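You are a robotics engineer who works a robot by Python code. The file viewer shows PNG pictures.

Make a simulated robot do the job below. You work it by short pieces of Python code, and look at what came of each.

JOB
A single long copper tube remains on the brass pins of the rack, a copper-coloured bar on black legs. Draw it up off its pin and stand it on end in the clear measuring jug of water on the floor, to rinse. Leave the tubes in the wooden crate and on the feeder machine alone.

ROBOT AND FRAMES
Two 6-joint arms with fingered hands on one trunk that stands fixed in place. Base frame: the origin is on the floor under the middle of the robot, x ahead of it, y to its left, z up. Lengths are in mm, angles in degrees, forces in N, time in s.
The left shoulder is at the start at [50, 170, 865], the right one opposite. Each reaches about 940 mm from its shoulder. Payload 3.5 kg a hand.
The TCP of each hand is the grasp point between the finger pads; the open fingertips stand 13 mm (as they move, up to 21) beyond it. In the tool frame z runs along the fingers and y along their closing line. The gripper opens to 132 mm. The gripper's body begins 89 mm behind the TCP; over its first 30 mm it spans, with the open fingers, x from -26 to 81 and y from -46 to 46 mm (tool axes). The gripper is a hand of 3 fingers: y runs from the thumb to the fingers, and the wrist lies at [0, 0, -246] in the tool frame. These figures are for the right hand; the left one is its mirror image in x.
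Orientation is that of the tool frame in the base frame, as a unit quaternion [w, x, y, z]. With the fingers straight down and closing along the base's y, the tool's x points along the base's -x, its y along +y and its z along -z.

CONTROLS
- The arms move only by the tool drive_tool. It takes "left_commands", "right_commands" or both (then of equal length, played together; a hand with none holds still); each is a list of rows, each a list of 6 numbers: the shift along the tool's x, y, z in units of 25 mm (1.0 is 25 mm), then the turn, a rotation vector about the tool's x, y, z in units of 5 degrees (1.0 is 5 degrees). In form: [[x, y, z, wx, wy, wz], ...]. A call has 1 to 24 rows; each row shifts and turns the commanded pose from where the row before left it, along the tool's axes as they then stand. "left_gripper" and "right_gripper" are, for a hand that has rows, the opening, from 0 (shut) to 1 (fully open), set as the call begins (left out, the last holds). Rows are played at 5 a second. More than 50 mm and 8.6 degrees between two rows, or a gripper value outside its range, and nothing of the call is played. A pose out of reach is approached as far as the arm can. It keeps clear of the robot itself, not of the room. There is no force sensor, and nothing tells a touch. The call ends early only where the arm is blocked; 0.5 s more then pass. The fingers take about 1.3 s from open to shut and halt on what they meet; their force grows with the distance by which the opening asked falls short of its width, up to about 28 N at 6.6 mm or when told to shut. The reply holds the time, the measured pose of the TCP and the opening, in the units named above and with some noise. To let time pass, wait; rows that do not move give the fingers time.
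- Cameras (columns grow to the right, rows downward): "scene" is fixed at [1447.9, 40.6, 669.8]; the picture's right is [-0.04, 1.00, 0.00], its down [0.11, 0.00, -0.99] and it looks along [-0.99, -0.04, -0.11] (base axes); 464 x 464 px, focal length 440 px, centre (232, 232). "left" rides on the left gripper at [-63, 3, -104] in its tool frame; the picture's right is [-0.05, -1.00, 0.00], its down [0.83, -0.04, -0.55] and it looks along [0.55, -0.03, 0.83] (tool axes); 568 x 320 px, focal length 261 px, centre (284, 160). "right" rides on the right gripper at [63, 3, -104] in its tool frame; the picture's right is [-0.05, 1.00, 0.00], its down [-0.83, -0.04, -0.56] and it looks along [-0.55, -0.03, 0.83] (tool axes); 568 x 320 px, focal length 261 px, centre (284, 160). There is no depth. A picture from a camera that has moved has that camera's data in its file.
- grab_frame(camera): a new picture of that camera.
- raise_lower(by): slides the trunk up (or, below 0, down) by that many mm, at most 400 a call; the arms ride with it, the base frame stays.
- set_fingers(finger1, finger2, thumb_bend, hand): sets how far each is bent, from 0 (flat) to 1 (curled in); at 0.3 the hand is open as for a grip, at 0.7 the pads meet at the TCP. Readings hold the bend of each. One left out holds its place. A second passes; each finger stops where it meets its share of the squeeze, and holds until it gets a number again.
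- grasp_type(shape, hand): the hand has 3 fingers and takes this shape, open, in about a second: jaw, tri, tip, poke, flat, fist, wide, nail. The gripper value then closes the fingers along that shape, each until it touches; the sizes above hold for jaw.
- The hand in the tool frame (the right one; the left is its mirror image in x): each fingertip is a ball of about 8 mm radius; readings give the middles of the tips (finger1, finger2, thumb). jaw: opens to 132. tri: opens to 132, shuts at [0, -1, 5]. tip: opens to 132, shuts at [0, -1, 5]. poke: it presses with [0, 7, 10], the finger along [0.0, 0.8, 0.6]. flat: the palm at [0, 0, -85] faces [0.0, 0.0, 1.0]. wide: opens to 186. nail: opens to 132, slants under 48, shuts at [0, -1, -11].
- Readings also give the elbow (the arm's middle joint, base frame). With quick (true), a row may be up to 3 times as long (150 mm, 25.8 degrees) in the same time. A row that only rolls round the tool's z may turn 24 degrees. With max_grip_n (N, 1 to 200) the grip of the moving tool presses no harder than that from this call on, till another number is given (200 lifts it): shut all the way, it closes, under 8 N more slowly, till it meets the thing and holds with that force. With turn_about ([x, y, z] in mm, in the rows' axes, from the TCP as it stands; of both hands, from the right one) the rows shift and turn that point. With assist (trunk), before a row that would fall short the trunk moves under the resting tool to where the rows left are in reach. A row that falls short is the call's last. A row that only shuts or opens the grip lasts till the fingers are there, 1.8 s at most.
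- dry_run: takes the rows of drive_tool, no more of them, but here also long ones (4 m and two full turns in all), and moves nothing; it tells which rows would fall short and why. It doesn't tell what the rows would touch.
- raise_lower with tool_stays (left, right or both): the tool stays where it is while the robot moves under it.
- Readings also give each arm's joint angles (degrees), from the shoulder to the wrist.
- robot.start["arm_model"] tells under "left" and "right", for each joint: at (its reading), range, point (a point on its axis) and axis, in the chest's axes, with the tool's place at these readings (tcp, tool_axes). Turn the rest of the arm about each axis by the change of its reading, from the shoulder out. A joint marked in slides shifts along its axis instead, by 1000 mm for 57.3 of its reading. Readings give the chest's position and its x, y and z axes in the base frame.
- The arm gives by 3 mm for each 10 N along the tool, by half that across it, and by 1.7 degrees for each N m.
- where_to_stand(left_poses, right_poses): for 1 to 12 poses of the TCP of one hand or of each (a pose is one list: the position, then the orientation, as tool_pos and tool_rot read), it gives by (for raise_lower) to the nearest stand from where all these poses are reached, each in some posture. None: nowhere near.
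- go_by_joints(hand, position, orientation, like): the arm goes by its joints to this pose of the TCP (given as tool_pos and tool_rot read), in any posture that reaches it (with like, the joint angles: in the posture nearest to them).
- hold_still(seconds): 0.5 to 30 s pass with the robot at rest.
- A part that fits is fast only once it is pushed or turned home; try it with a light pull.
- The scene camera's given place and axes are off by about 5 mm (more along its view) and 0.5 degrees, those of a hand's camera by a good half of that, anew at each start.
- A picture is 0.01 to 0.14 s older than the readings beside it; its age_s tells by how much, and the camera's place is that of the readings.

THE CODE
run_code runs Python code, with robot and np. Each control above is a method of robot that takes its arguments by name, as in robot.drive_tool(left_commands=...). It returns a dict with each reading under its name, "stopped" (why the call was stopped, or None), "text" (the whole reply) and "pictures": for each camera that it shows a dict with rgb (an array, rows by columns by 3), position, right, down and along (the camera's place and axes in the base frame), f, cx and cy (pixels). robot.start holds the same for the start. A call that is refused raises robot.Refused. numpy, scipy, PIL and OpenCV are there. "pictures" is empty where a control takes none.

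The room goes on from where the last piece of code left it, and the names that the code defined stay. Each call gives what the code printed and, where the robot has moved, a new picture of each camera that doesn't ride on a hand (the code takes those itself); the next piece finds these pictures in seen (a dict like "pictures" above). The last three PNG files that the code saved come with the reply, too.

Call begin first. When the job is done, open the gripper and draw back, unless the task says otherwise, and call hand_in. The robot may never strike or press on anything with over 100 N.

Request:
begin()

```text
The code runs in /workdir/runs/start0.
t: 0.0
left_tool_pos: [630.5, 227.7, 830.1]
left_tool_rot: [-0.001, 0.0, 1.0, 0.0]
left_grip_width: 131.9
left_shape: jaw
left_bend: [0.3, 0.3, 0.3]
left_fingertips: [[-12.2, 74.3, 5.3], [11.8, 74.1, 5.3], [0.1, -75.2, 3.8]]
left_joint angles: [5.6, 110.1, 0.0, 11.5, 0.0, -110.1, 84.4]
left_elbow: [536.8, 219.0, 1043.1]
right_tool_pos: [634.9, -217.1, 806.7]
right_tool_rot: [-0.001, 0.0, 1.0, 0.0]
right_grip_width: 131.9
right_shape: jaw
right_bend: [0.3, 0.3, 0.3]
right_fingertips: [[11.2, 73.5, 4.9], [-12.1, 73.9, 4.7], [-0.2, -75.8, 3.9]]
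right_joint angles: [4.6, 108.0, 0.0, 11.2, 0.0, -108.0, -94.6]
right_elbow: [539.6, -208.4, 1022.8]
trunk travel left (down, up): [-350.0, 360.0]
chest position: [1.4, 1.1, 864.8]
chest axes: [[1.0, -0.0002, -0.0011], [0.0002, 1.0, 0.0], [0.0011, 0.0, 1.0]]
at 0 s; pictures: scene
```

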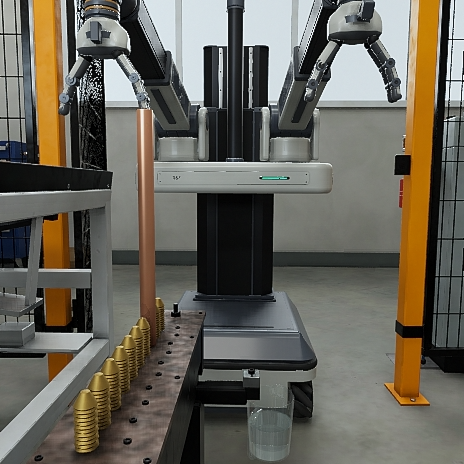

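```python
from PIL import Image
import json
print({k:v for k,v in robot.start.items() if k not in('pictures','text')})
def save(p,name,scale=2):
    im=Image.fromarray(np.asarray(p['rgb']).astype('uint8'))
    im=im.resize((int(im.width*scale),int(im.height*scale)),Image.LANCZOS); im.save(name)
P={}
for c in ['scene','left','right']:
    r=robot.grab_frame(camera=c)
    p=r['pictures'][c]; P[c+'0']=p
    print({k:v for k,v in p.items() if k!='rgb'})
    save(p,c+'.png',2)
```

```text
{'stopped': None, 't': 0.0, 'left_tool_pos': [630.5, 227.7, 830.1], 'left_tool_rot': [-0.001, 0.0, 1.0, 0.0], 'left_grip_width': 131.9, 'left_shape': 'jaw', 'left_bend': [0.3, 0.3, 0.3], 'left_fingertips': [[-12.2, 74.3, 5.3], [11.8, 74.1, 5.3], [0.1, -75.2, 3.8]], 'left_joint angles': [5.6, 110.1, 0.0, 11.5, 0.0, -110.1, 84.4], 'left_elbow': [536.8, 219.0, 1043.1], 'right_tool_pos': [634.9, -217.1, 806.7], 'right_tool_rot': [-0.001, 0.0, 1.0, 0.0], 'right_grip_width': 131.9, 'right_shape': 'jaw', 'right_bend': [0.3, 0.3, 0.3], 'right_fingertips': [[11.2, 73.5, 4.9], [-12.1, 73.9, 4.7], [-0.2, -75.8, 3.9]], 'right_joint angles': [4.6, 108.0, 0.0, 11.2, 0.0, -108.0, -94.6], 'right_elbow': [539.6, -208.4, 1022.8], 'trunk travel left (down, up)': [-350.0, 360.0], 'chest position': [1.4, 1.1, 864.8], 'chest axes': [[1.0, -0.0002, -0.0011], [0.0002, 1.0, 0.0], [0.0011, 0.0, 1.0]], 'arm_model': {'left': {'at': [5.62, 110.13, 0.0, 11.5, 0.0, -110.13, 84.37], 'range': [[-107.0, 107.0], [38.0, 138.0], [0.0, 0.0], [0.0, 16.0], [-164.0, 164.0], [-115.0, 115.0], [-172.0, 172.0]], 'point': [[49.2, 170.0, -129.2], [49.0, 170.0, 0.8], [329.3, 197.6, 104.4], [535.3, 217.8, 180.5], [535.3, 217.8, 180.5], [628.7, 227.0, 215.1], [628.8, 227.0, 150.1]], 'axis': [[-0.0011, 0.0, 1.0], [0.0979, -0.9952, 0.0001],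 [0.0, 0.0, 0.0], [0.934, 0.0919, 0.3452], [-0.934, -0.0919, -0.3452], [0.0979, -0.9952, 0.0], [-0.0011, -0.0001, 1.0]], 'slides': [False, False, False, True, False, False, False], 'tcp': [629.0, 227.0, -31.3], 'tool_axes': [[-1.0, 0.0003, -0.0011], [0.0003, 1.0, 0.0001], [0.0011, 0.0001, -1.0]]}, 'right': {'at': [4.61, 107.95, 0.0, 11.17, 0.0, -107.95, -94.6], 'range': [[-107.0, 107.0], [38.0, 138.0], [0.0, 0.0], [0.0, 16.0], [-164.0, 164.0], [-115.0, 115.0], [-172.0, 172.0]], 'point': [[49.2, -170.0, -129.2], [49.0, -170.0, 0.8], [333.4, -192.9, 93.6], [537.2, -209.4, 160.1], [537.2, -209.4, 160.1], [632.0, -217.0, 191.0], [632.1, -217.0, 126.0]], 'axis': [[0.0011, 0.0, -1.0], [-0.0804, -0.9968, -0.0001], [0.0, 0.0, 0.0], [0.9479, -0.0765, 0.3093], [0.9479, -0.0765, 0.3093], [-0.0804, -0.9968, -0.0001], [0.0011, 0.0, -1.0]], 'slides': [False, False, False, True, False, False, False], 'tcp': [632.3, -217.0, -55.3], 'tool_axes': [[-1.0, 0.0002, -0.0011], [0.0002, 1.0, 0.0], [0.0011, 0.0, -1.0]]}}}
{'position': array([1447.9,   40.6,  669.8]), 'right': array([-0.0408,  0.9992,  0.    ]), 'down': array([ 0.1081,  0.0044, -0.9941]), 'along': array([-0.9933, -0.0405, -0.1082]), 'f': 440.2, 'cx': 232.0, 'cy': 232.0, 'age_s': 0.106}
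{'position': array([692.9, 229.8, 935.8]), 'right': array([ 5.240e-02, -9.987e-01,  6.000e-04]), 'down': array([-0.8297, -0.0431,  0.5564]), 'along': array([-0.5557, -0.0296, -0.8309]), 'f': 261.4, 'cx': 284.0, 'cy': 160.0, 'age_s': 0.096}
{'position': array([ 570.6, -214.1,  911.6]), 'right': array([0.0528, 0.9986, 0.    ]), 'down': array([ 0.8311, -0.044 ,  0.5543]), 'along': array([ 0.5535, -0.0293, -0.8323]), 'f': 261.4, 'cx': 284.0, 'cy': 160.0, 'age_s': 0.083}
at 0 s; pictures: scene.png, left.png, right.png
```

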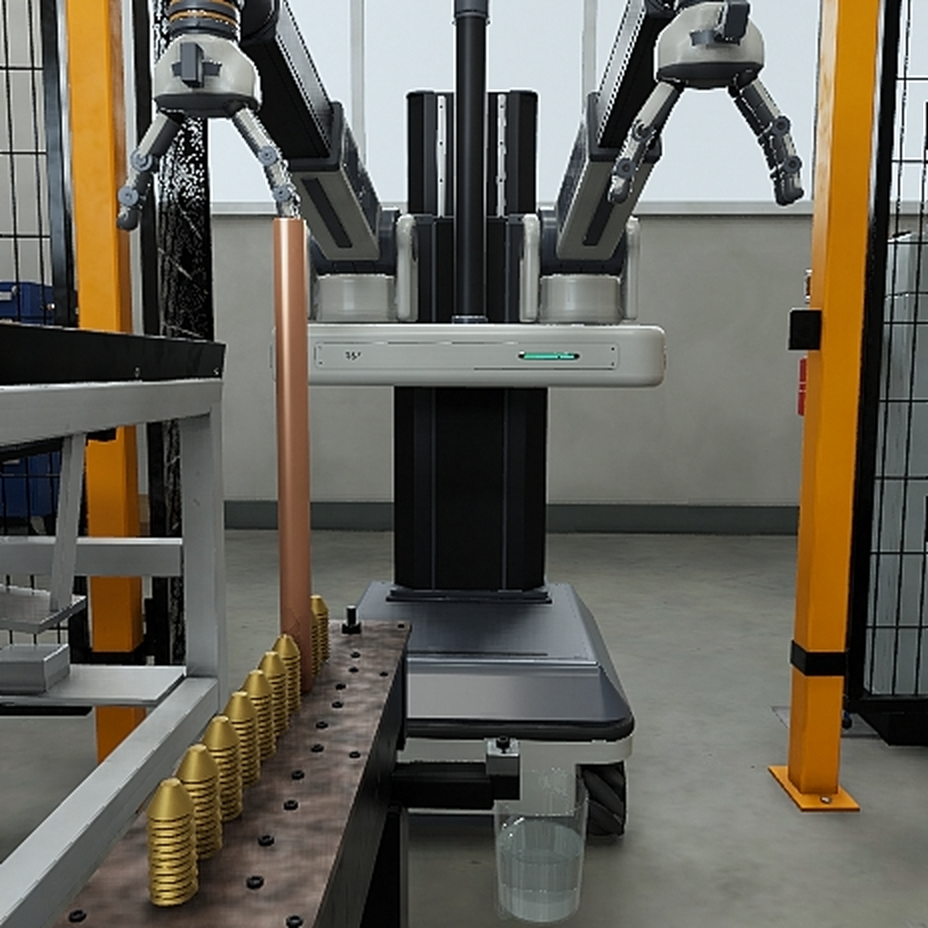

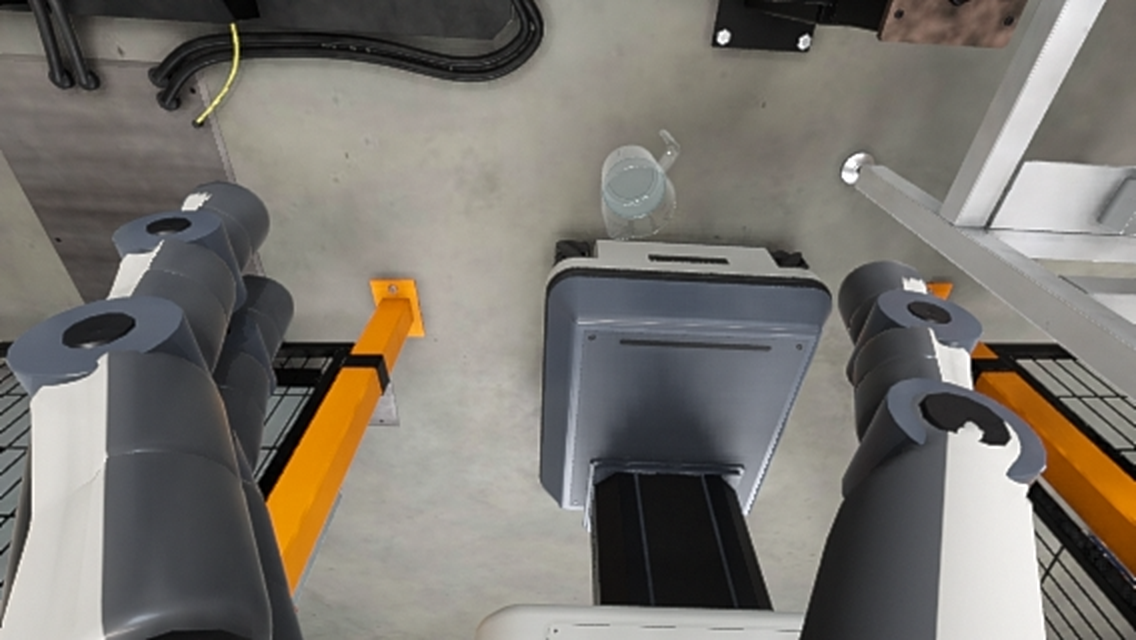

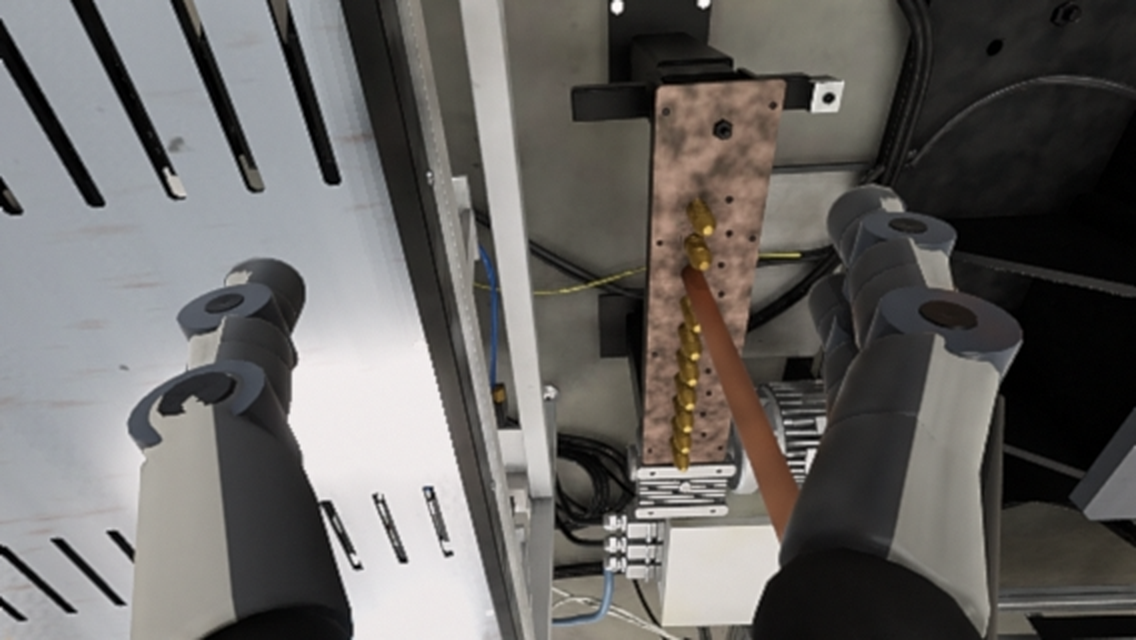

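```python
from scipy.spatial.transform import Rotation as Rot
np.set_printoptions(precision=1,suppress=True)
def ray(p,u,v):
    d=p['along']+p['right']*(u-p['cx'])/p['f']+p['down']*(v-p['cy'])/p['f']
    return np.array(p['position'],float),d/np.linalg.norm(d)
def tri(*obs):
    A=np.zeros((3,3));b=np.zeros(3);rs=[]
    for p,u,v in obs:
        o,d=ray(p,u,v);M=np.eye(3)-np.outer(d,d);A+=M;b+=M@o;rs.append((o,M))
    X=np.linalg.solve(A,b)
    return X,[round(float(np.linalg.norm(M@(X-o))),1) for o,M in rs]
def onz(p,u,v,z):
    o,d=ray(p,u,v);return o+d*(z-o[2])/d[2]
def proj(p,X):
    d=np.array(X,float)-p['position'];z=d@p['along']
    return np.array([p['cx']+p['f']*(d@p['right'])/z,p['cy']+p['f']*(d@p['down'])/z])
def crop(p,box,name,scale=6):
    im=Image.fromarray(np.asarray(p['rgb']).astype('uint8')).crop(box)
    im.resize((im.width*scale,im.height*scale),Image.BICUBIC).save(name)
print('tube bottom',tri((P['scene0'],148,347),(P['right0'],346,137)))
print('bolt',tri((P['scene0'],175.5,305),(P['right0'],361.5,65)))
print('bracket',tri((P['scene0'],252,371),(P['right0'],414,48.5)))
print('jug bottom',onz(P['scene0'],269,452,0),onz(P['left0'],315,87,0))
crop(P['scene0'],(225,350,325,464),'a.png',8)
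crop(P['left0'],(280,50,360,130),'b.png',10)
crop(P['scene0'],(110,260,220,400),'c.png',7)
```

```text
tube bottom (array([ 837.5, -102.9,  435.8]), [3.1, 3.1])
bolt (array([688.4, -90.2, 456.2]), [0.7, 0.7])
bracket (array([691.6,  46.1, 337.9]), [0.6, 0.6])
jug bottom [404.3  91.2   0. ] [391.4 100.8   0. ]
at 0 s; pictures: a.png, b.png, c.png
```

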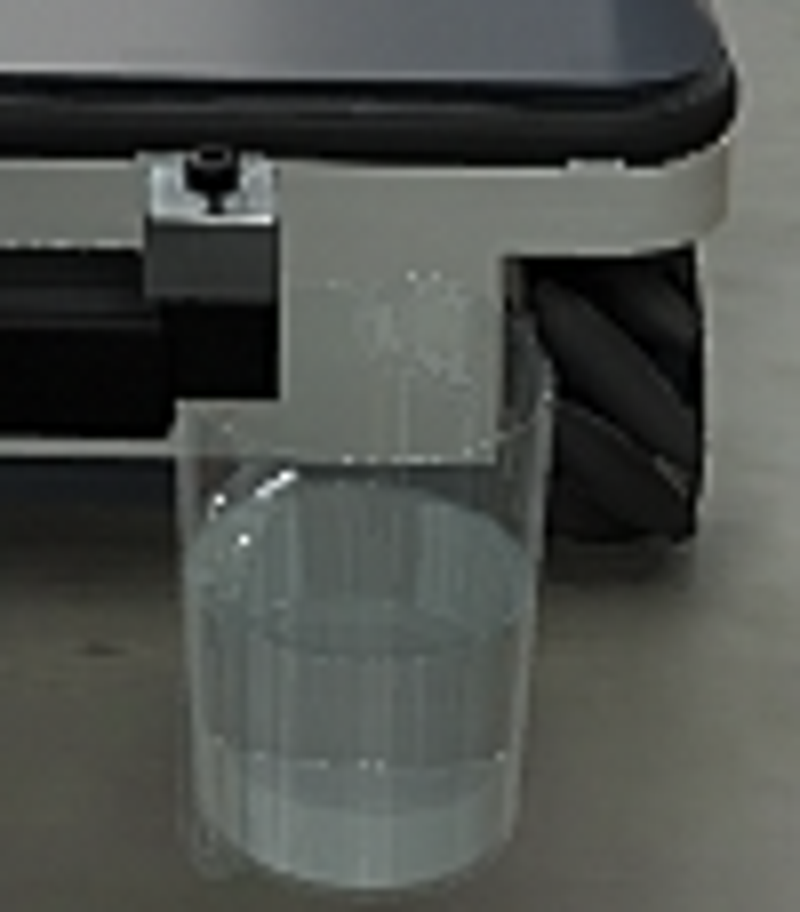

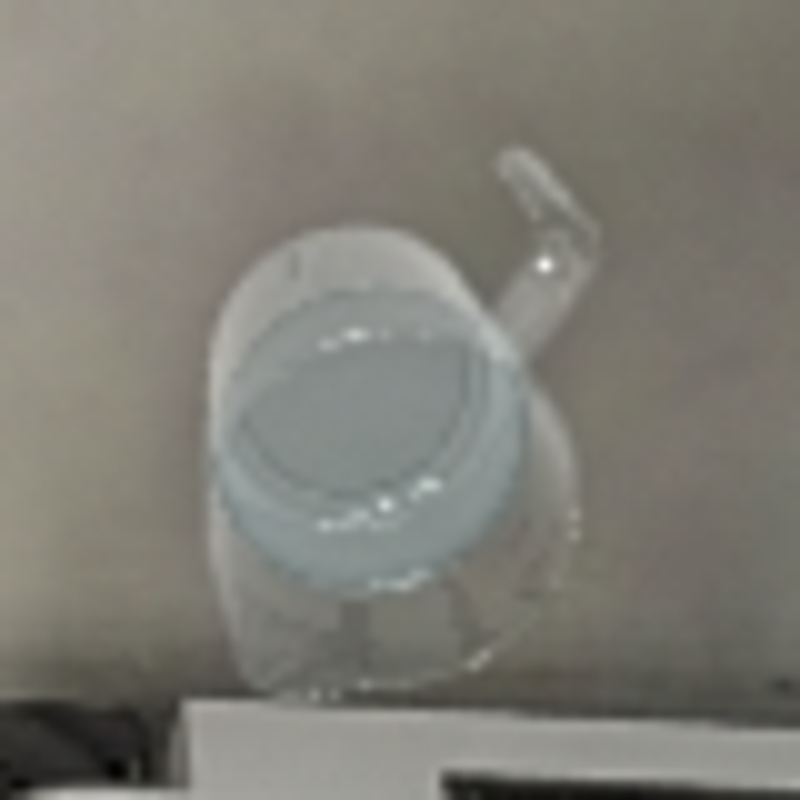

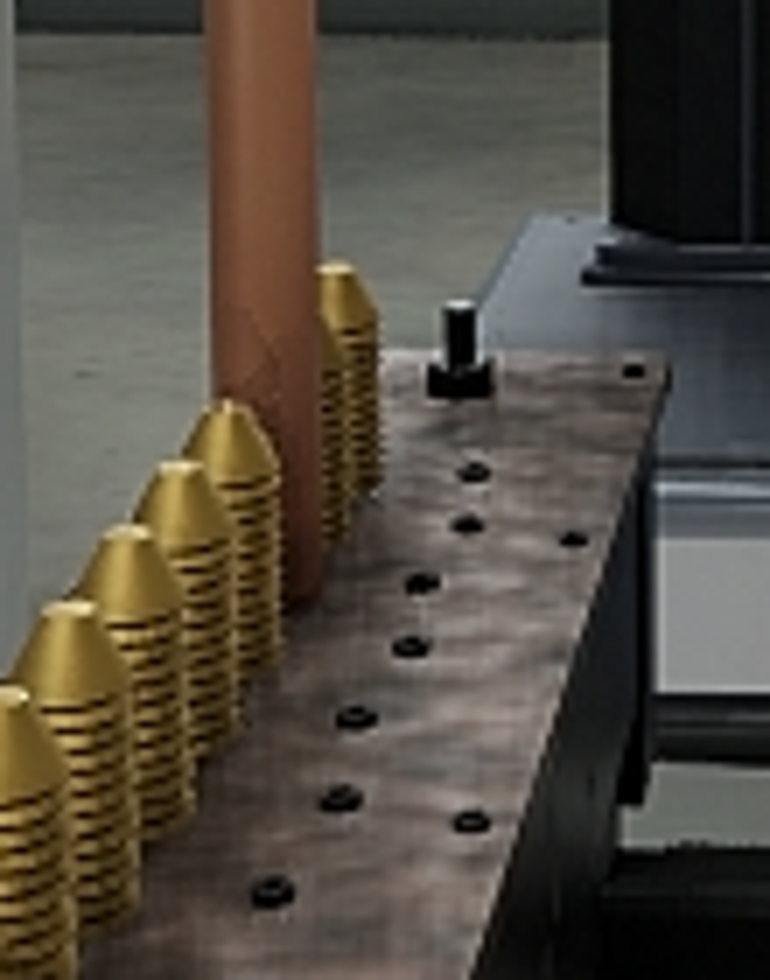

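```python
from scipy.spatial.transform import Slerp
S={'r':robot.start}
def q2R(q): return Rot.from_quat([q[1],q[2],q[3],q[0]])
def R2q(R):
    x,y,z,w=R.as_quat(); return [float(w),float(x),float(y),float(z)]
def pose(h,r=None):
    r=r or S['r']; return np.array(r[h+'_tool_pos'],float),q2R(r[h+'_tool_rot'])
def mkrows(p0,R0,p1,R1,step=25,astep=5,n=None):
    p1=np.array(p1,float)
    ang=np.degrees((R0.inv()*R1).magnitude())
    if n is None: n=max(1,int(np.ceil(max(np.linalg.norm(p1-p0)/step,ang/astep))))
    sl=Slerp([0,1],Rot.concatenate([R0,R1]));rows=[];pp,Rp=p0,R0
    for i in range(1,n+1):
        pn=p0+(p1-p0)*i/n;Rn=sl(i/n)
        rows.append([float(v) for v in list(Rp.inv().apply(pn-pp)/25)+list(np.degrees((Rp.inv()*Rn).as_rotvec())/5)])
        pp,Rp=pn,Rn
    return rows
def show(h,r=None):
    r=r or S['r'];p,R=pose(h,r);M=R.as_matrix()
    print(h,'t',r['t'],'pos',p,'x',np.round(M[:,0],3).tolist(),'z',np.round(M[:,2],3).tolist(),'w',r[h+'_grip_width'],'J',r[h+'_joint angles'],'chest',r['chest position'],'stop',r['stopped'])
def move(h,p1,R1=None,step=25,astep=5,**kw):
    p0,R0=pose(h)
    if R1 is None:R1=R0
    rows=mkrows(p0,R0,p1,R1,step,astep)
    for i in range(0,len(rows),24):
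        r=robot.drive_tool(**{h+'_commands':rows[i:i+24]},**kw);S['r']=r
        if r['stopped']: print(r['text']);break
    show(h);return r
def dry(h,wps):
    p0,R0=pose(h);rows=[]
    for p1,R1 in wps:
        rows+=mkrows(p0,R0,p1,R1,n=max(1,min(6,24//len(wps))));p0,R0=np.array(p1,float),R1
    r=robot.dry_run(**{h+'_commands':rows});print(r['text']);return r
def look(c,name=None,scale=2):
    r=robot.grab_frame(camera=c);p=r['pictures'][c]
    if name: P[name]=p;save(p,name+'.png',scale)
    return p
Rdown=q2R([0,0,1,0])
def LR(pitch,yaw):  # pitch 0 = fingers down, 90 = level; yaw about the vertical
    return Rot.from_euler('z',yaw,degrees=True)*Rot.from_euler('y',-pitch,degrees=True)*Rdown
dry('left',[([650,200,860],LR(45,0))])
move('left',[650,200,860],LR(45,0))
look('left','l1');
```

```text
every row is in reach
left fingertips at the last pose, as now bent (base frame): [[661.0, 273.0, 867.0], [644.0, 273.0, 850.0], [652.0, 124.0, 859.0]]
left t 3.0 pos [649.3 199.2 860.9] x [-0.708, -0.001, -0.706] z [0.706, -0.002, -0.708] w 131.9 J [4.0, 111.9, 0.0, 2.2, 3.1, -67.0, 86.1] chest [1.2, 1.1, 864.8] stop None
at 3 s; pictures: scene, l1.png
```

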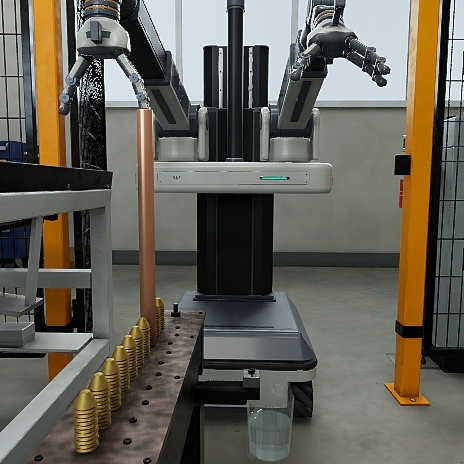

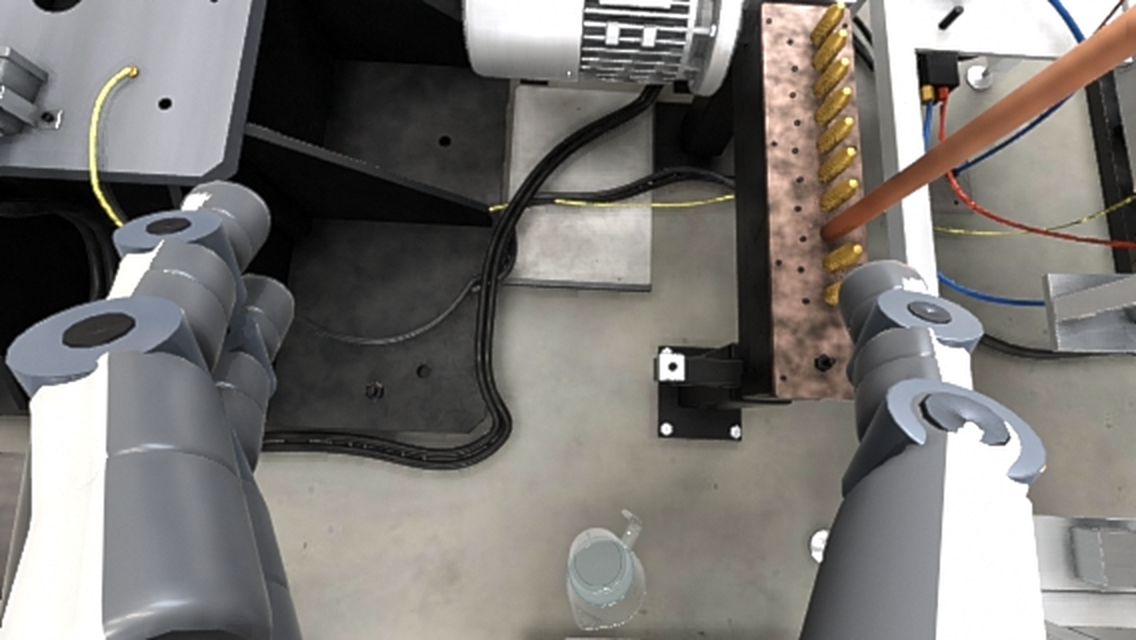

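```python
print('tube bottom',tri((P['scene0'],148,347),(P['right0'],346,137),(P['l1'],414,117)))
print('bracket',tri((P['scene0'],252,371),(P['right0'],414,48.5),(P['l1'],336.3,183)))
dry('left',[([700,80,850],LR(80,-40))])
move('left',[700,80,850],LR(80,-40))
look('left','l2');
```

```text
tube bottom (array([ 838.3, -102.4,  435.5]), [3.4, 2.8, 1.0])
bracket (array([693.2,  47.7, 337.3]), [2.4, 1.6, 3.2])
every row is in reach
left fingertips at the last pose, as now bent (base frame): [[753.0, 132.0, 862.0], [750.0, 135.0, 839.0], [655.0, 20.0, 850.0]]
left t 5.7 pos [700.9  80.4 850.7] x [-0.132, 0.112, -0.985] z [0.757, -0.63, -0.173] w 131.9 J [8.1, 93.5, 0.0, 2.8, 73.9, -49.4, 13.2] chest [1.3, 1.1, 864.7] stop None
at 6 s; pictures: scene, l2.png
```

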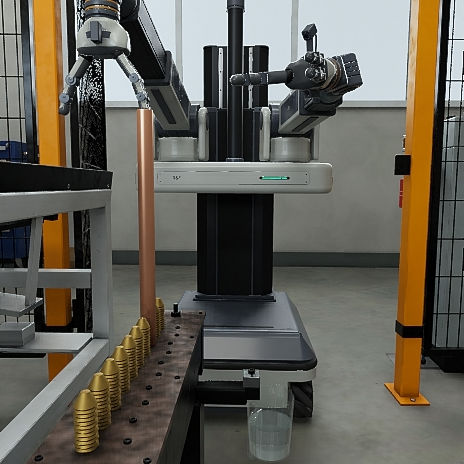

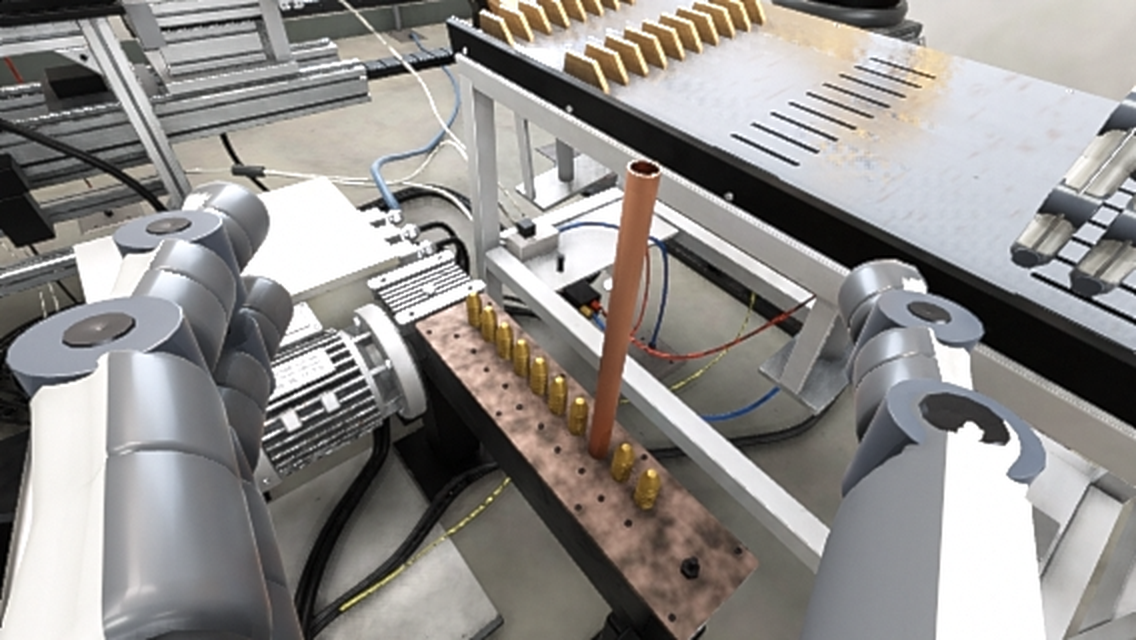

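```python
crop(P['l2'],(300,70,345,110),'a.png',16)
crop(P['l2'],(270,180,340,265),'b.png',10)
crop(P['scene0'],(125,95,170,135),'c.png',16)
print('top',tri((P['scene0'],145,109),(P['l2'],322.3,84.3)))
print('bolt',tri((P['scene0'],175.5,303.5),(P['l2'],346,283)))
```

```text
top (array([ 839.5, -102.5,  771. ]), [0.4, 0.4])
bolt (array([693. , -85.5, 457.9]), [5.0, 5.0])
at 6 s; pictures: a.png, b.png, c.png
```

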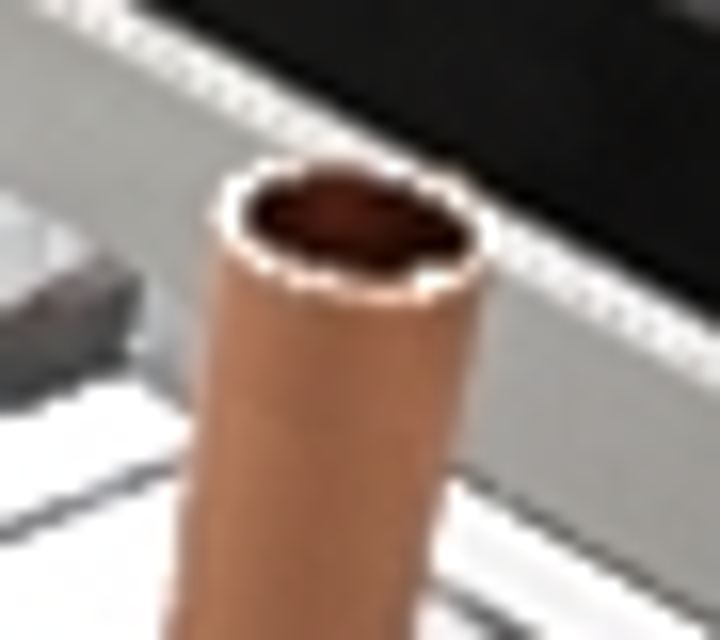

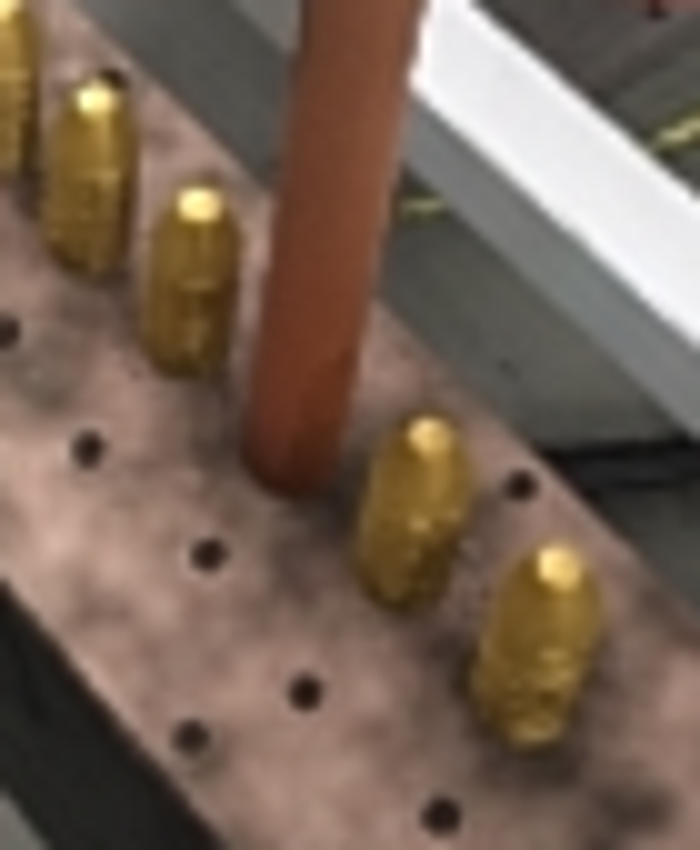

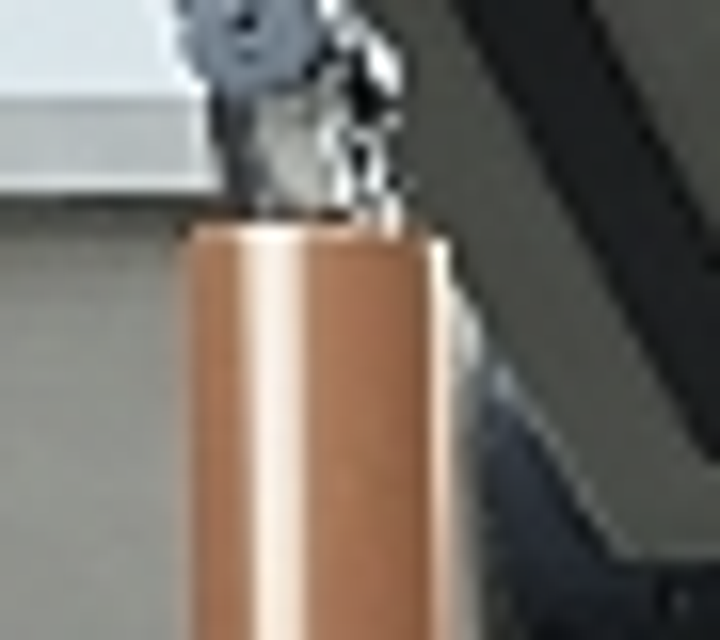

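```python
print('feeder foot',onz(P['left0'],428,84,0),onz(P['l1'],411,273,0))
print('post R',onz(P['left0'],470,145,0),'post L',onz(P['left0'],197,150,0),onz(P['scene0'],407,395,0))
print('pin top',tri((P['scene0'],158,298),(P['l2'],325.6,236.6)))
for z in (650,680,700,720):
    print(z,'feeder edge',onz(P['right0'],203,0,z),onz(P['right0'],264,320,z),onz(P['l2'],226,10,z),onz(P['l2'],430,122,z))
o,d=ray(P['scene0'],112,172)
for y in (-200,-220,-240,-260): print(o+d*(y-o[1])/d[1])
print('base corner',tri((P['scene0'],314,364),(P['left0'],275,138)))
print('base top corner',tri((P['scene0'],299,331),(P['left0'],288,162)))
print('chest corner',tri((P['scene0'],331,164),(P['left0'],243,306)))
```

```text
feeder foot [ 423.6 -305.1    0. ] [ 422.8 -298.5    0. ]
post R [ 182.  -570.7    0. ] post L [ 98.5 564.    0. ] [ 84.5 544.5   0. ]
pin top (array([ 770. , -102.7,  489.1]), [2.1, 2.1])
650 feeder edge [ 576.9 -283.7  650. ] [1132.1 -284.5  650. ] [1619.9 -400.8  650. ] [ 767.8 -351.8  650. ]
680 feeder edge [ 576.2 -275.7  680. ] [1067.7 -276.4  680. ] [1514.5 -342.9  680. ] [ 753.4 -299.2  680. ]
700 feeder edge [ 575.7 -270.4  700. ] [1024.8 -271.   700. ] [1444.3 -304.4  700. ] [ 743.8 -264.1  700. ]
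720 feeder edge [ 575.2 -265.1  720. ] [ 981.8 -265.6  720. ] [1374.1 -265.8  720. ] [ 734.2 -229.1  720. ]
[ 682.8 -200.   690.8]
[ 619.2 -220.   692.5]
[ 555.6 -240.   694.2]
[ 492. -260.  696.]
base corner (array([266.9, 228.6, 172.8]), [8.7, 8.7])
base top corner (array([228.1, 187. , 253.5]), [5.6, 5.6])
chest corner (array([264.8, 263.2, 721.2]), [9.5, 9.5])
at 6 s; pictures: none, as the robot has not moved
```

```python
for pitch in (90,80,70):
  for yaw in (-50,-70,-80,-90,-100):
    q=R2q(LR(pitch,yaw))
    try:
        r=robot.where_to_stand(left_poses=[[397,97,300]+q,[397,97,320]+q])
        print(pitch,yaw,r['text'][:200].replace('\n',' | '))
    except Exception as e: print(pitch,yaw,'E',e)
```

```text
90 -50 by: None
90 -70 by: -200.0
90 -80 by: -200.0
90 -90 by: -200.0
90 -100 by: -200.0
80 -50 by: None
80 -70 by: -200.0
80 -80 by: -100.0
80 -90 by: -200.0
80 -100 by: -200.0
70 -50 by: None
70 -70 by: -100.0
70 -80 by: -100.0
70 -90 by: -100.0
70 -100 by: -100.0
at 6 s; pictures: scene
```

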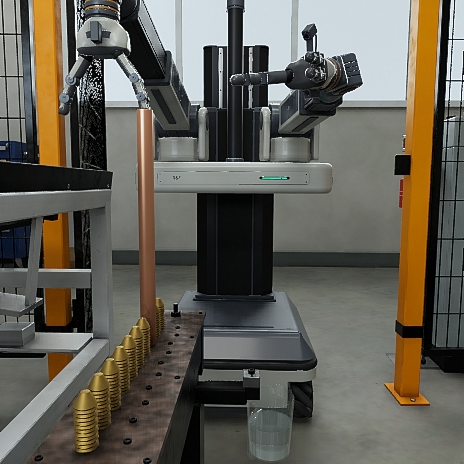

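```python
Rr=LR(0,70)
dry('right',[([470,-170,800],LR(0,0)),([455,-130,790],Rr)])
move('right',[470,-170,800],LR(0,0))
move('right',[455,-130,790],Rr,astep=7)
look('right','r1');
```

```text
every row is in reach
right fingertips at the last pose, as now bent (base frame): [[380.0, -116.0, 785.0], [388.0, -94.0, 785.0], [524.0, -156.0, 787.0]]
right t 8.2 pos [ 467.7 -169.4  802.2] x [-1.0, 0.0, 0.002] z [-0.002, 0.0, -1.0] w 131.9 J [0.1, 113.9, 0.0, 2.0, 0.0, -113.9, -90.1] chest [1.1, 1.1, 864.8] stop None
right t 11.1 pos [ 456.7 -132.5  787.9] x [-0.339, -0.941, 0.002] z [0.005, -0.004, -1.0] w 131.9 J [-5.5, 112.8, 0.0, 1.2, -0.1, -112.5, -154.7] chest [1.1, 1.2, 864.7] stop None
at 11 s; pictures: scene, r1.png
```

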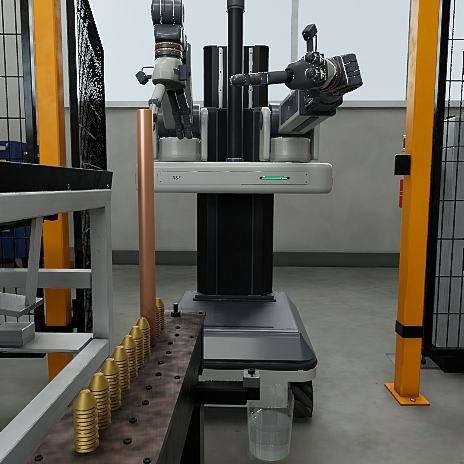

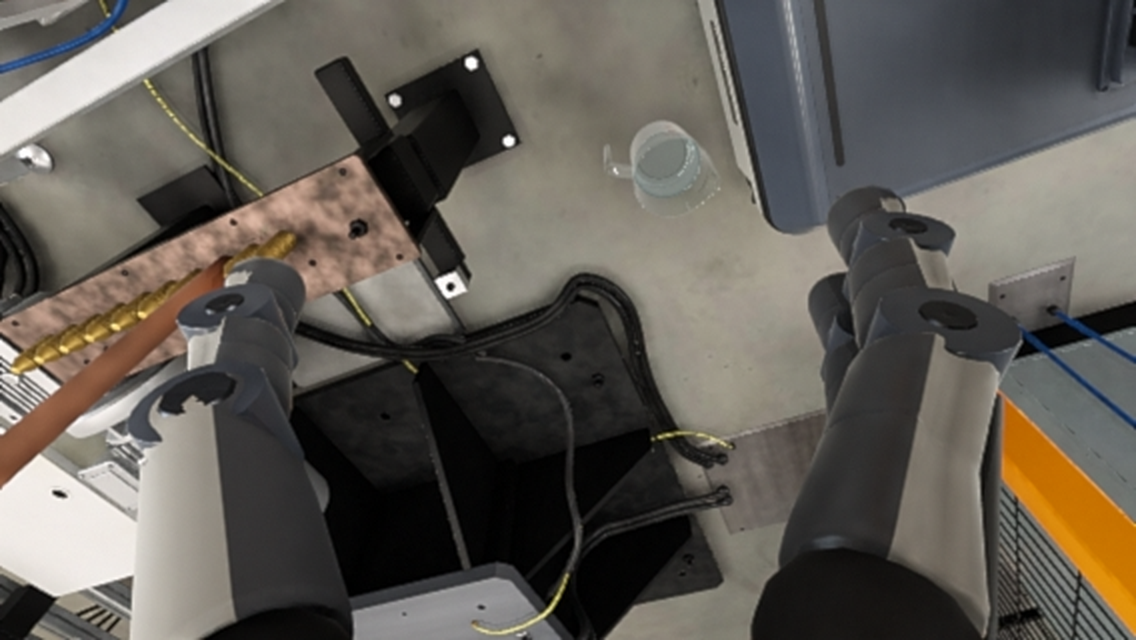

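```python
S['r']=robot.hold_still(seconds=0.5);show('right');show('left')
for yaw in (-70,-80,-90):
  for z in (520,560,600):
    print(yaw,z)
    dry('left',[([560,130,800],LR(90,yaw)),([540,130,z],LR(90,yaw)),([397,97,z],LR(90,yaw))])
crop(P['r1'],(290,50,370,120),'a.png',10)
crop(P['l1'],(270,245,335,320),'b.png',10)
```

```text
right t 11.6 pos [ 456.8 -132.8  788.2] x [-0.339, -0.941, 0.002] z [0.005, -0.004, -1.0] w 131.9 J [-5.5, 112.9, 0.0, 1.2, -0.1, -112.5, -154.7] chest [1.1, 1.2, 864.7] stop None
left t 11.6 pos [700.6  80.5 850.8] x [-0.132, 0.112, -0.985] z [0.757, -0.63, -0.173] w 131.9 J [8.1, 93.5, 0.0, 2.8, 73.8, -49.5, 13.2] chest [1.1, 1.2, 864.7] stop None
-70 520
every row is in reach
left fingertips at the last pose, as now bent (base frame): [[468.0, 118.0, 532.0], [468.0, 118.0, 508.0], [327.0, 68.0, 520.0]]
-70 560
every row is in reach
left fingertips at the last pose, as now bent (base frame): [[468.0, 118.0, 572.0], [468.0, 118.0, 548.0], [327.0, 68.0, 560.0]]
-70 600
left hand would fall short: row 18 (row 18: joint 3 at its end (1 is at the shoulder); short by 26.0 mm and 0.0 degrees; the last pose is in reach with the trunk moved by 50.0 mm; with assist the robot looks for a place from which the rows are in reach)
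left fingertips at the last pose, as now bent (base frame): [[468.0, 118.0, 612.0], [468.0, 118.0, 588.0], [327.0, 68.0, 600.0]]
-80 520
every row is in reach
left fingertips at the last pose, as now bent (base frame): [[471.0, 105.0, 532.0], [471.0, 105.0, 508.0], [324.0, 81.0, 520.0]]
-80 560
every row is in reach
left fingertips at the last pose, as now bent (base frame): [[471.0, 105.0, 572.0], [471.0, 105.0, 548.0], [324.0, 81.0, 560.0]]
-80 600
every row is in reach
left fingertips at the last pose, as now bent (base frame): [[471.0, 105.0, 612.0], [471.0, 105.0, 588.0], [324.0, 81.0, 600.0]]
-90 520
every row is in reach
left fingertips at the last pose, as now bent (base frame): [[471.0, 92.0, 532.0], [471.0, 92.0, 508.0], [322.0, 94.0, 520.0]]
-90 560
every row is in reach
left fingertips at the last pose, as now bent (base frame): [[471.0, 92.0, 572.0], [471.0, 92.0, 548.0], [322.0, 94.0, 560.0]]
-90 600
every row is in reach
left fingertips at the last pose, as now bent (base frame): [[471.0, 92.0, 612.0], [471.0, 92.0, 588.0], [322.0, 94.0, 600.0]]
at 12 s; pictures: scene, a.png, b.png
```

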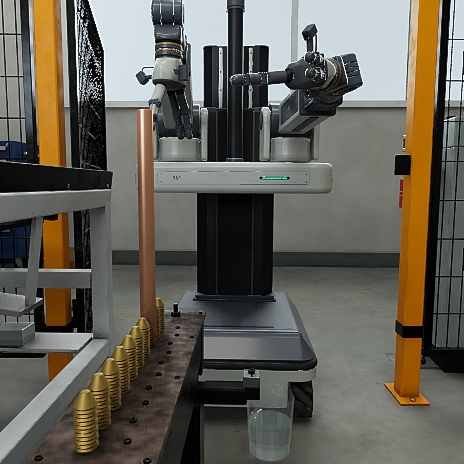

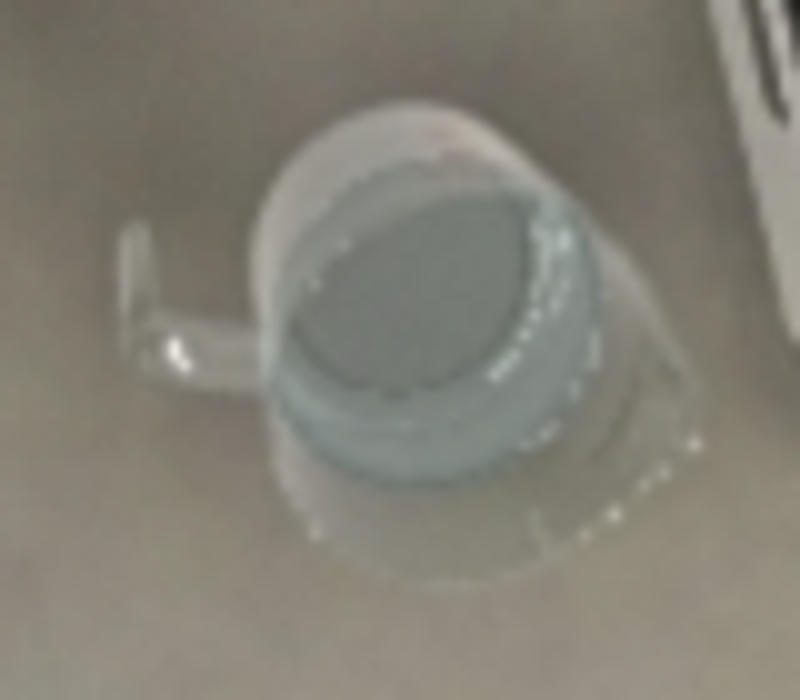

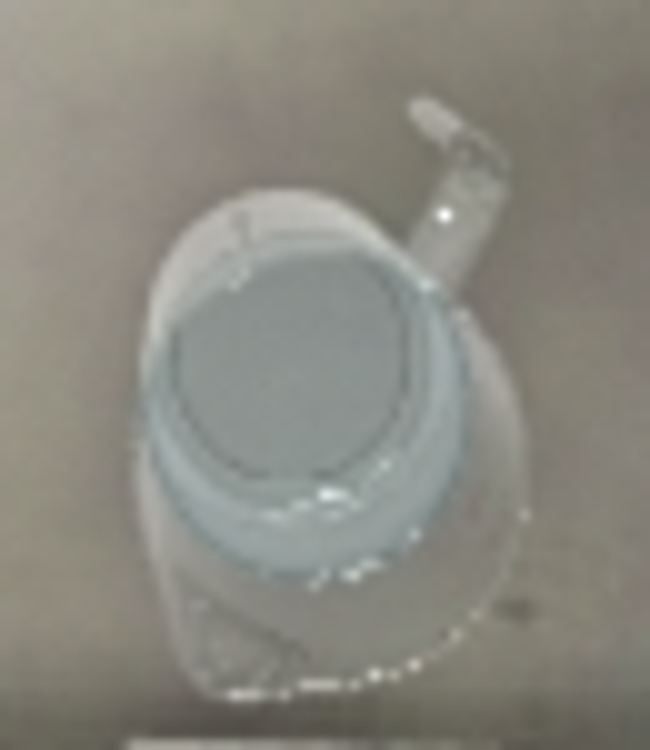

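```python
print('water',tri((P['r1'],333.5,82),(P['l1'],300.5,285.3),(P['left0'],317.2,94),(P['scene0'],270,421.3)))
print('bottom',tri((P['r1'],330.5,76),(P['l1'],299,279),(P['left0'],315.2,86.8),(P['scene0'],269.5,450.6)))
print('rim',tri((P['r1'],336,89),(P['l1'],303.3,292.5),(P['scene0'],270.5,396)))
move('left',[560,130,800],LR(90,-80))
move('left',[540,130,560],LR(90,-80))
move('left',[420,160,500],LR(60,-85))
look('left','l3');
```

```text
water (array([389. , 100.1,  72. ]), [1.9, 4.7, 1.8, 6.4])
bottom (array([389.5,  99.9,  -4.5]), [5.4, 2.6, 1.2, 6.9])
rim (array([388.7,  99.2, 140.1]), [2.2, 4.5, 4.9])
left t 13.8 pos [559.7 131.6 798.9] x [0.0, 0.0, -1.0] z [0.175, -0.985, 0.0] w 131.9 J [23.7, 82.7, 0.0, 5.3, 88.2, -103.6, -7.6] chest [1.1, 1.3, 864.8] stop None
left t 16.2 pos [539.9 128.7 561.7] x [-0.001, -0.001, -1.0] z [0.17, -0.985, 0.001] w 131.9 J [24.1, 58.4, 0.0, 8.9, 82.5, -102.2, -32.4] chest [1.1, 1.3, 864.8] stop None
left t 18.2 pos [419.9 159.4 500.3] x [-0.042, 0.499, -0.866] z [0.073, -0.862, -0.501] w 131.9 J [29.9, 59.4, 0.0, 2.9, 51.8, -93.4, -38.6] chest [1.0, 1.3, 864.7] stop None
at 18 s; pictures: scene, l3.png
```

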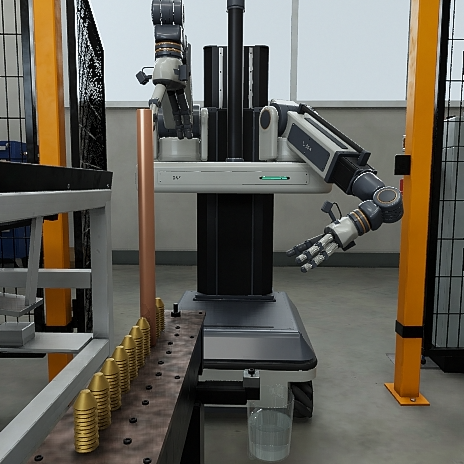

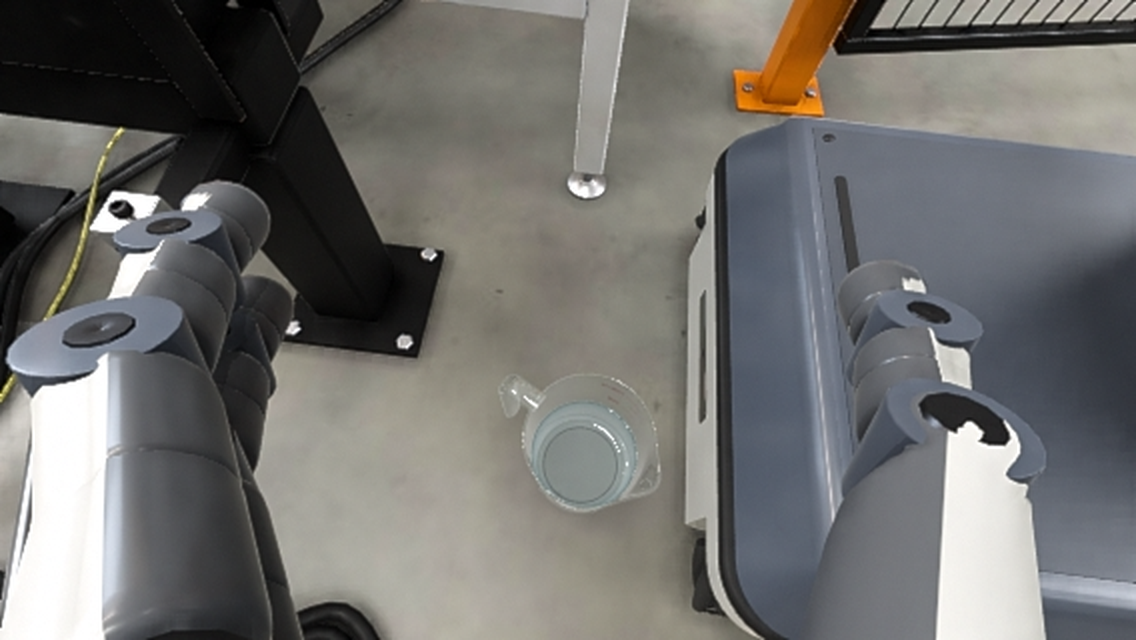

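```python
p=P['l3']
crop(p,(240,175,345,270),'a.png',8)
print('rim',onz(p,295,221,143),'water',onz(p,292,228,75),'bottom',onz(p,290.5,232,3))
move('left',[540,130,560],LR(90,-80))
move('left',[560,130,735],LR(90,-80))
T=np.array([839.5,-102.5,735.]);Rg=LR(90,-45);zg=Rg.apply([0,0,1])
dry('left',[(T-100*zg,Rg),(T,Rg),(T+[0,0,110],Rg)])
move('left',T-100*zg,Rg,left_gripper=0.6)
look('left','l4');
```

```text
rim [390.6 106.4 143. ] water [391.2 104.8  75. ] bottom [390.   98.9   3. ]
left t 19.9 pos [540.  129.7 560.3] x [0.004, -0.002, -1.0] z [0.173, -0.985, 0.002] w 131.9 J [24.3, 58.3, 0.0, 9.0, 82.4, -102.2, -32.7] chest [1.1, 1.3, 864.7] stop None
left t 21.9 pos [560.8 132.  734. ] x [-0.001, 0.005, -1.0] z [0.172, -0.985, -0.005] w 131.9 J [23.6, 76.0, 0.0, 6.1, 86.3, -103.1, -14.5] chest [1.1, 1.3, 864.7] stop None
every row is in reach
left fingertips at the last pose, as now bent (base frame): [[895.0, -54.0, 857.0], [895.0, -54.0, 833.0], [790.0, -159.0, 845.0]]
left t 24.5 pos [770.2 -30.9 733.9] x [-0.006, -0.0, -1.0] z [0.706, -0.708, -0.004] w 78.0 J [-2.9, 76.8, 0.0, 8.1, 103.9, -43.9, -18.9] chest [1.2, 1.1, 864.7] stop None
at 25 s; pictures: scene, a.png, l4.png
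```

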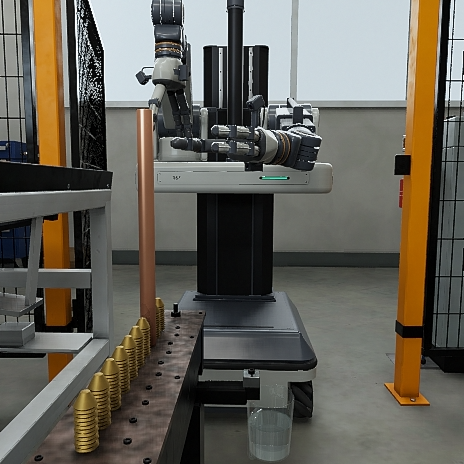

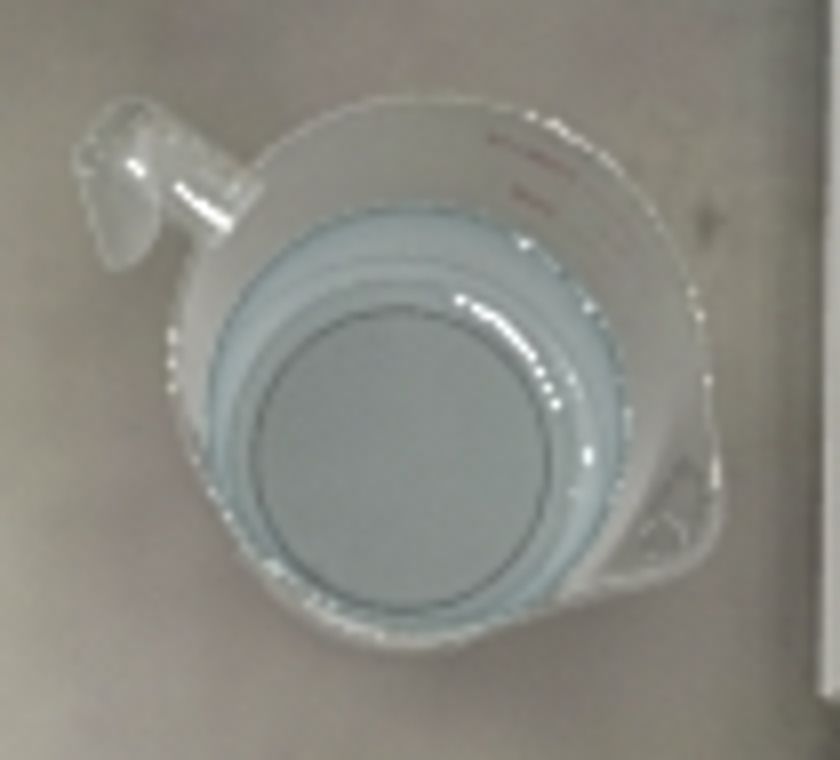

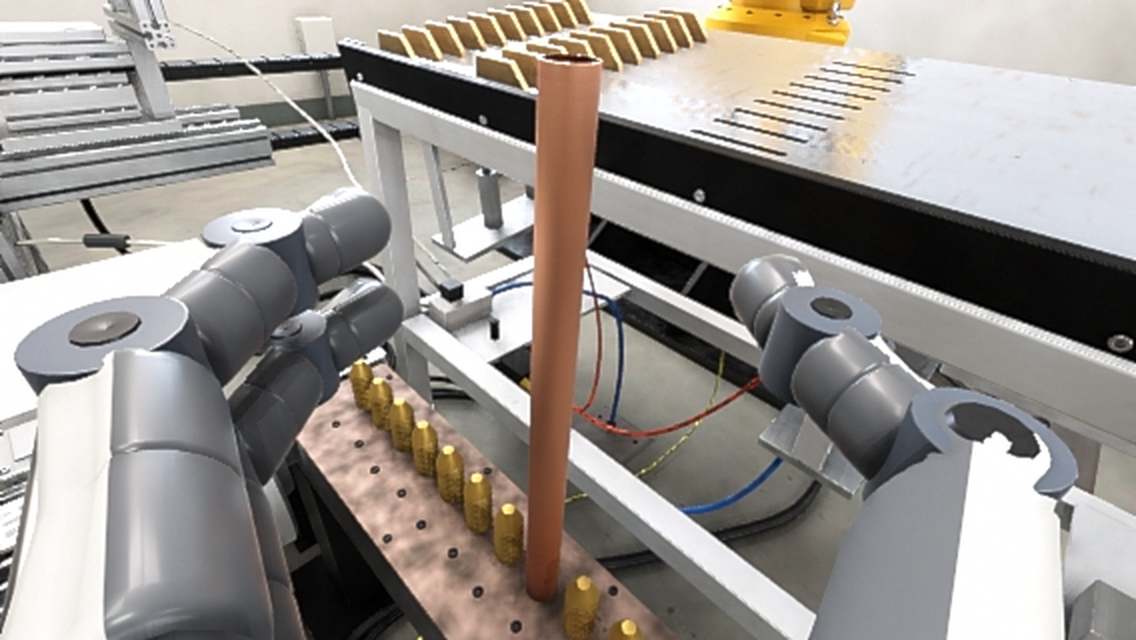

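```python
print('top',tri((P['scene0'],145,109.3),(P['l2'],322.3,84.2),(P['l4'],284.7,29.7)))
print('foot',tri((P['l2'],299.4,225.6),(P['l4'],271,295.5),(P['right0'],346,138),(P['l1'],414.5,116)))
r=robot.drive_tool(left_commands=[[0]*6],left_gripper=22/132);S['r']=r;show('left')
p,R=pose('left');print([R.inv().apply(np.array(f)-p) for f in r['left_fingertips']],r['left_fingertips'],r['left_bend'])
look('left','l5');
crop(look('scene'),(190,85,330,190),'a.png',7)
```

```text
top (array([ 841.1, -102. ,  771. ]), [0.5, 1.6, 1.8])
foot (array([838.8, -99.9, 438.2]), [1.7, 2.8, 1.0, 1.4])
left t 26.2 pos [770.3 -32.8 734.2] x [-0.006, -0.0, -1.0] z [0.706, -0.708, -0.004] w 20.4 J [-2.9, 76.8, 0.0, 8.1, 103.9, -43.9, -18.9] chest [1.2, 1.1, 864.7] stop None
[array([ 734. , -514.8, -585.6]), array([ 734.6, -497.7, -568.3]), array([ 734.5, -531.9, -551. ])] [[-12.4, 18.0, 5.1], [12.0, 17.8, 4.3], [0.0, -18.6, 4.5]] [0.64, 0.64, 0.64]
at 26 s; pictures: scene, l5.png, a.png
```

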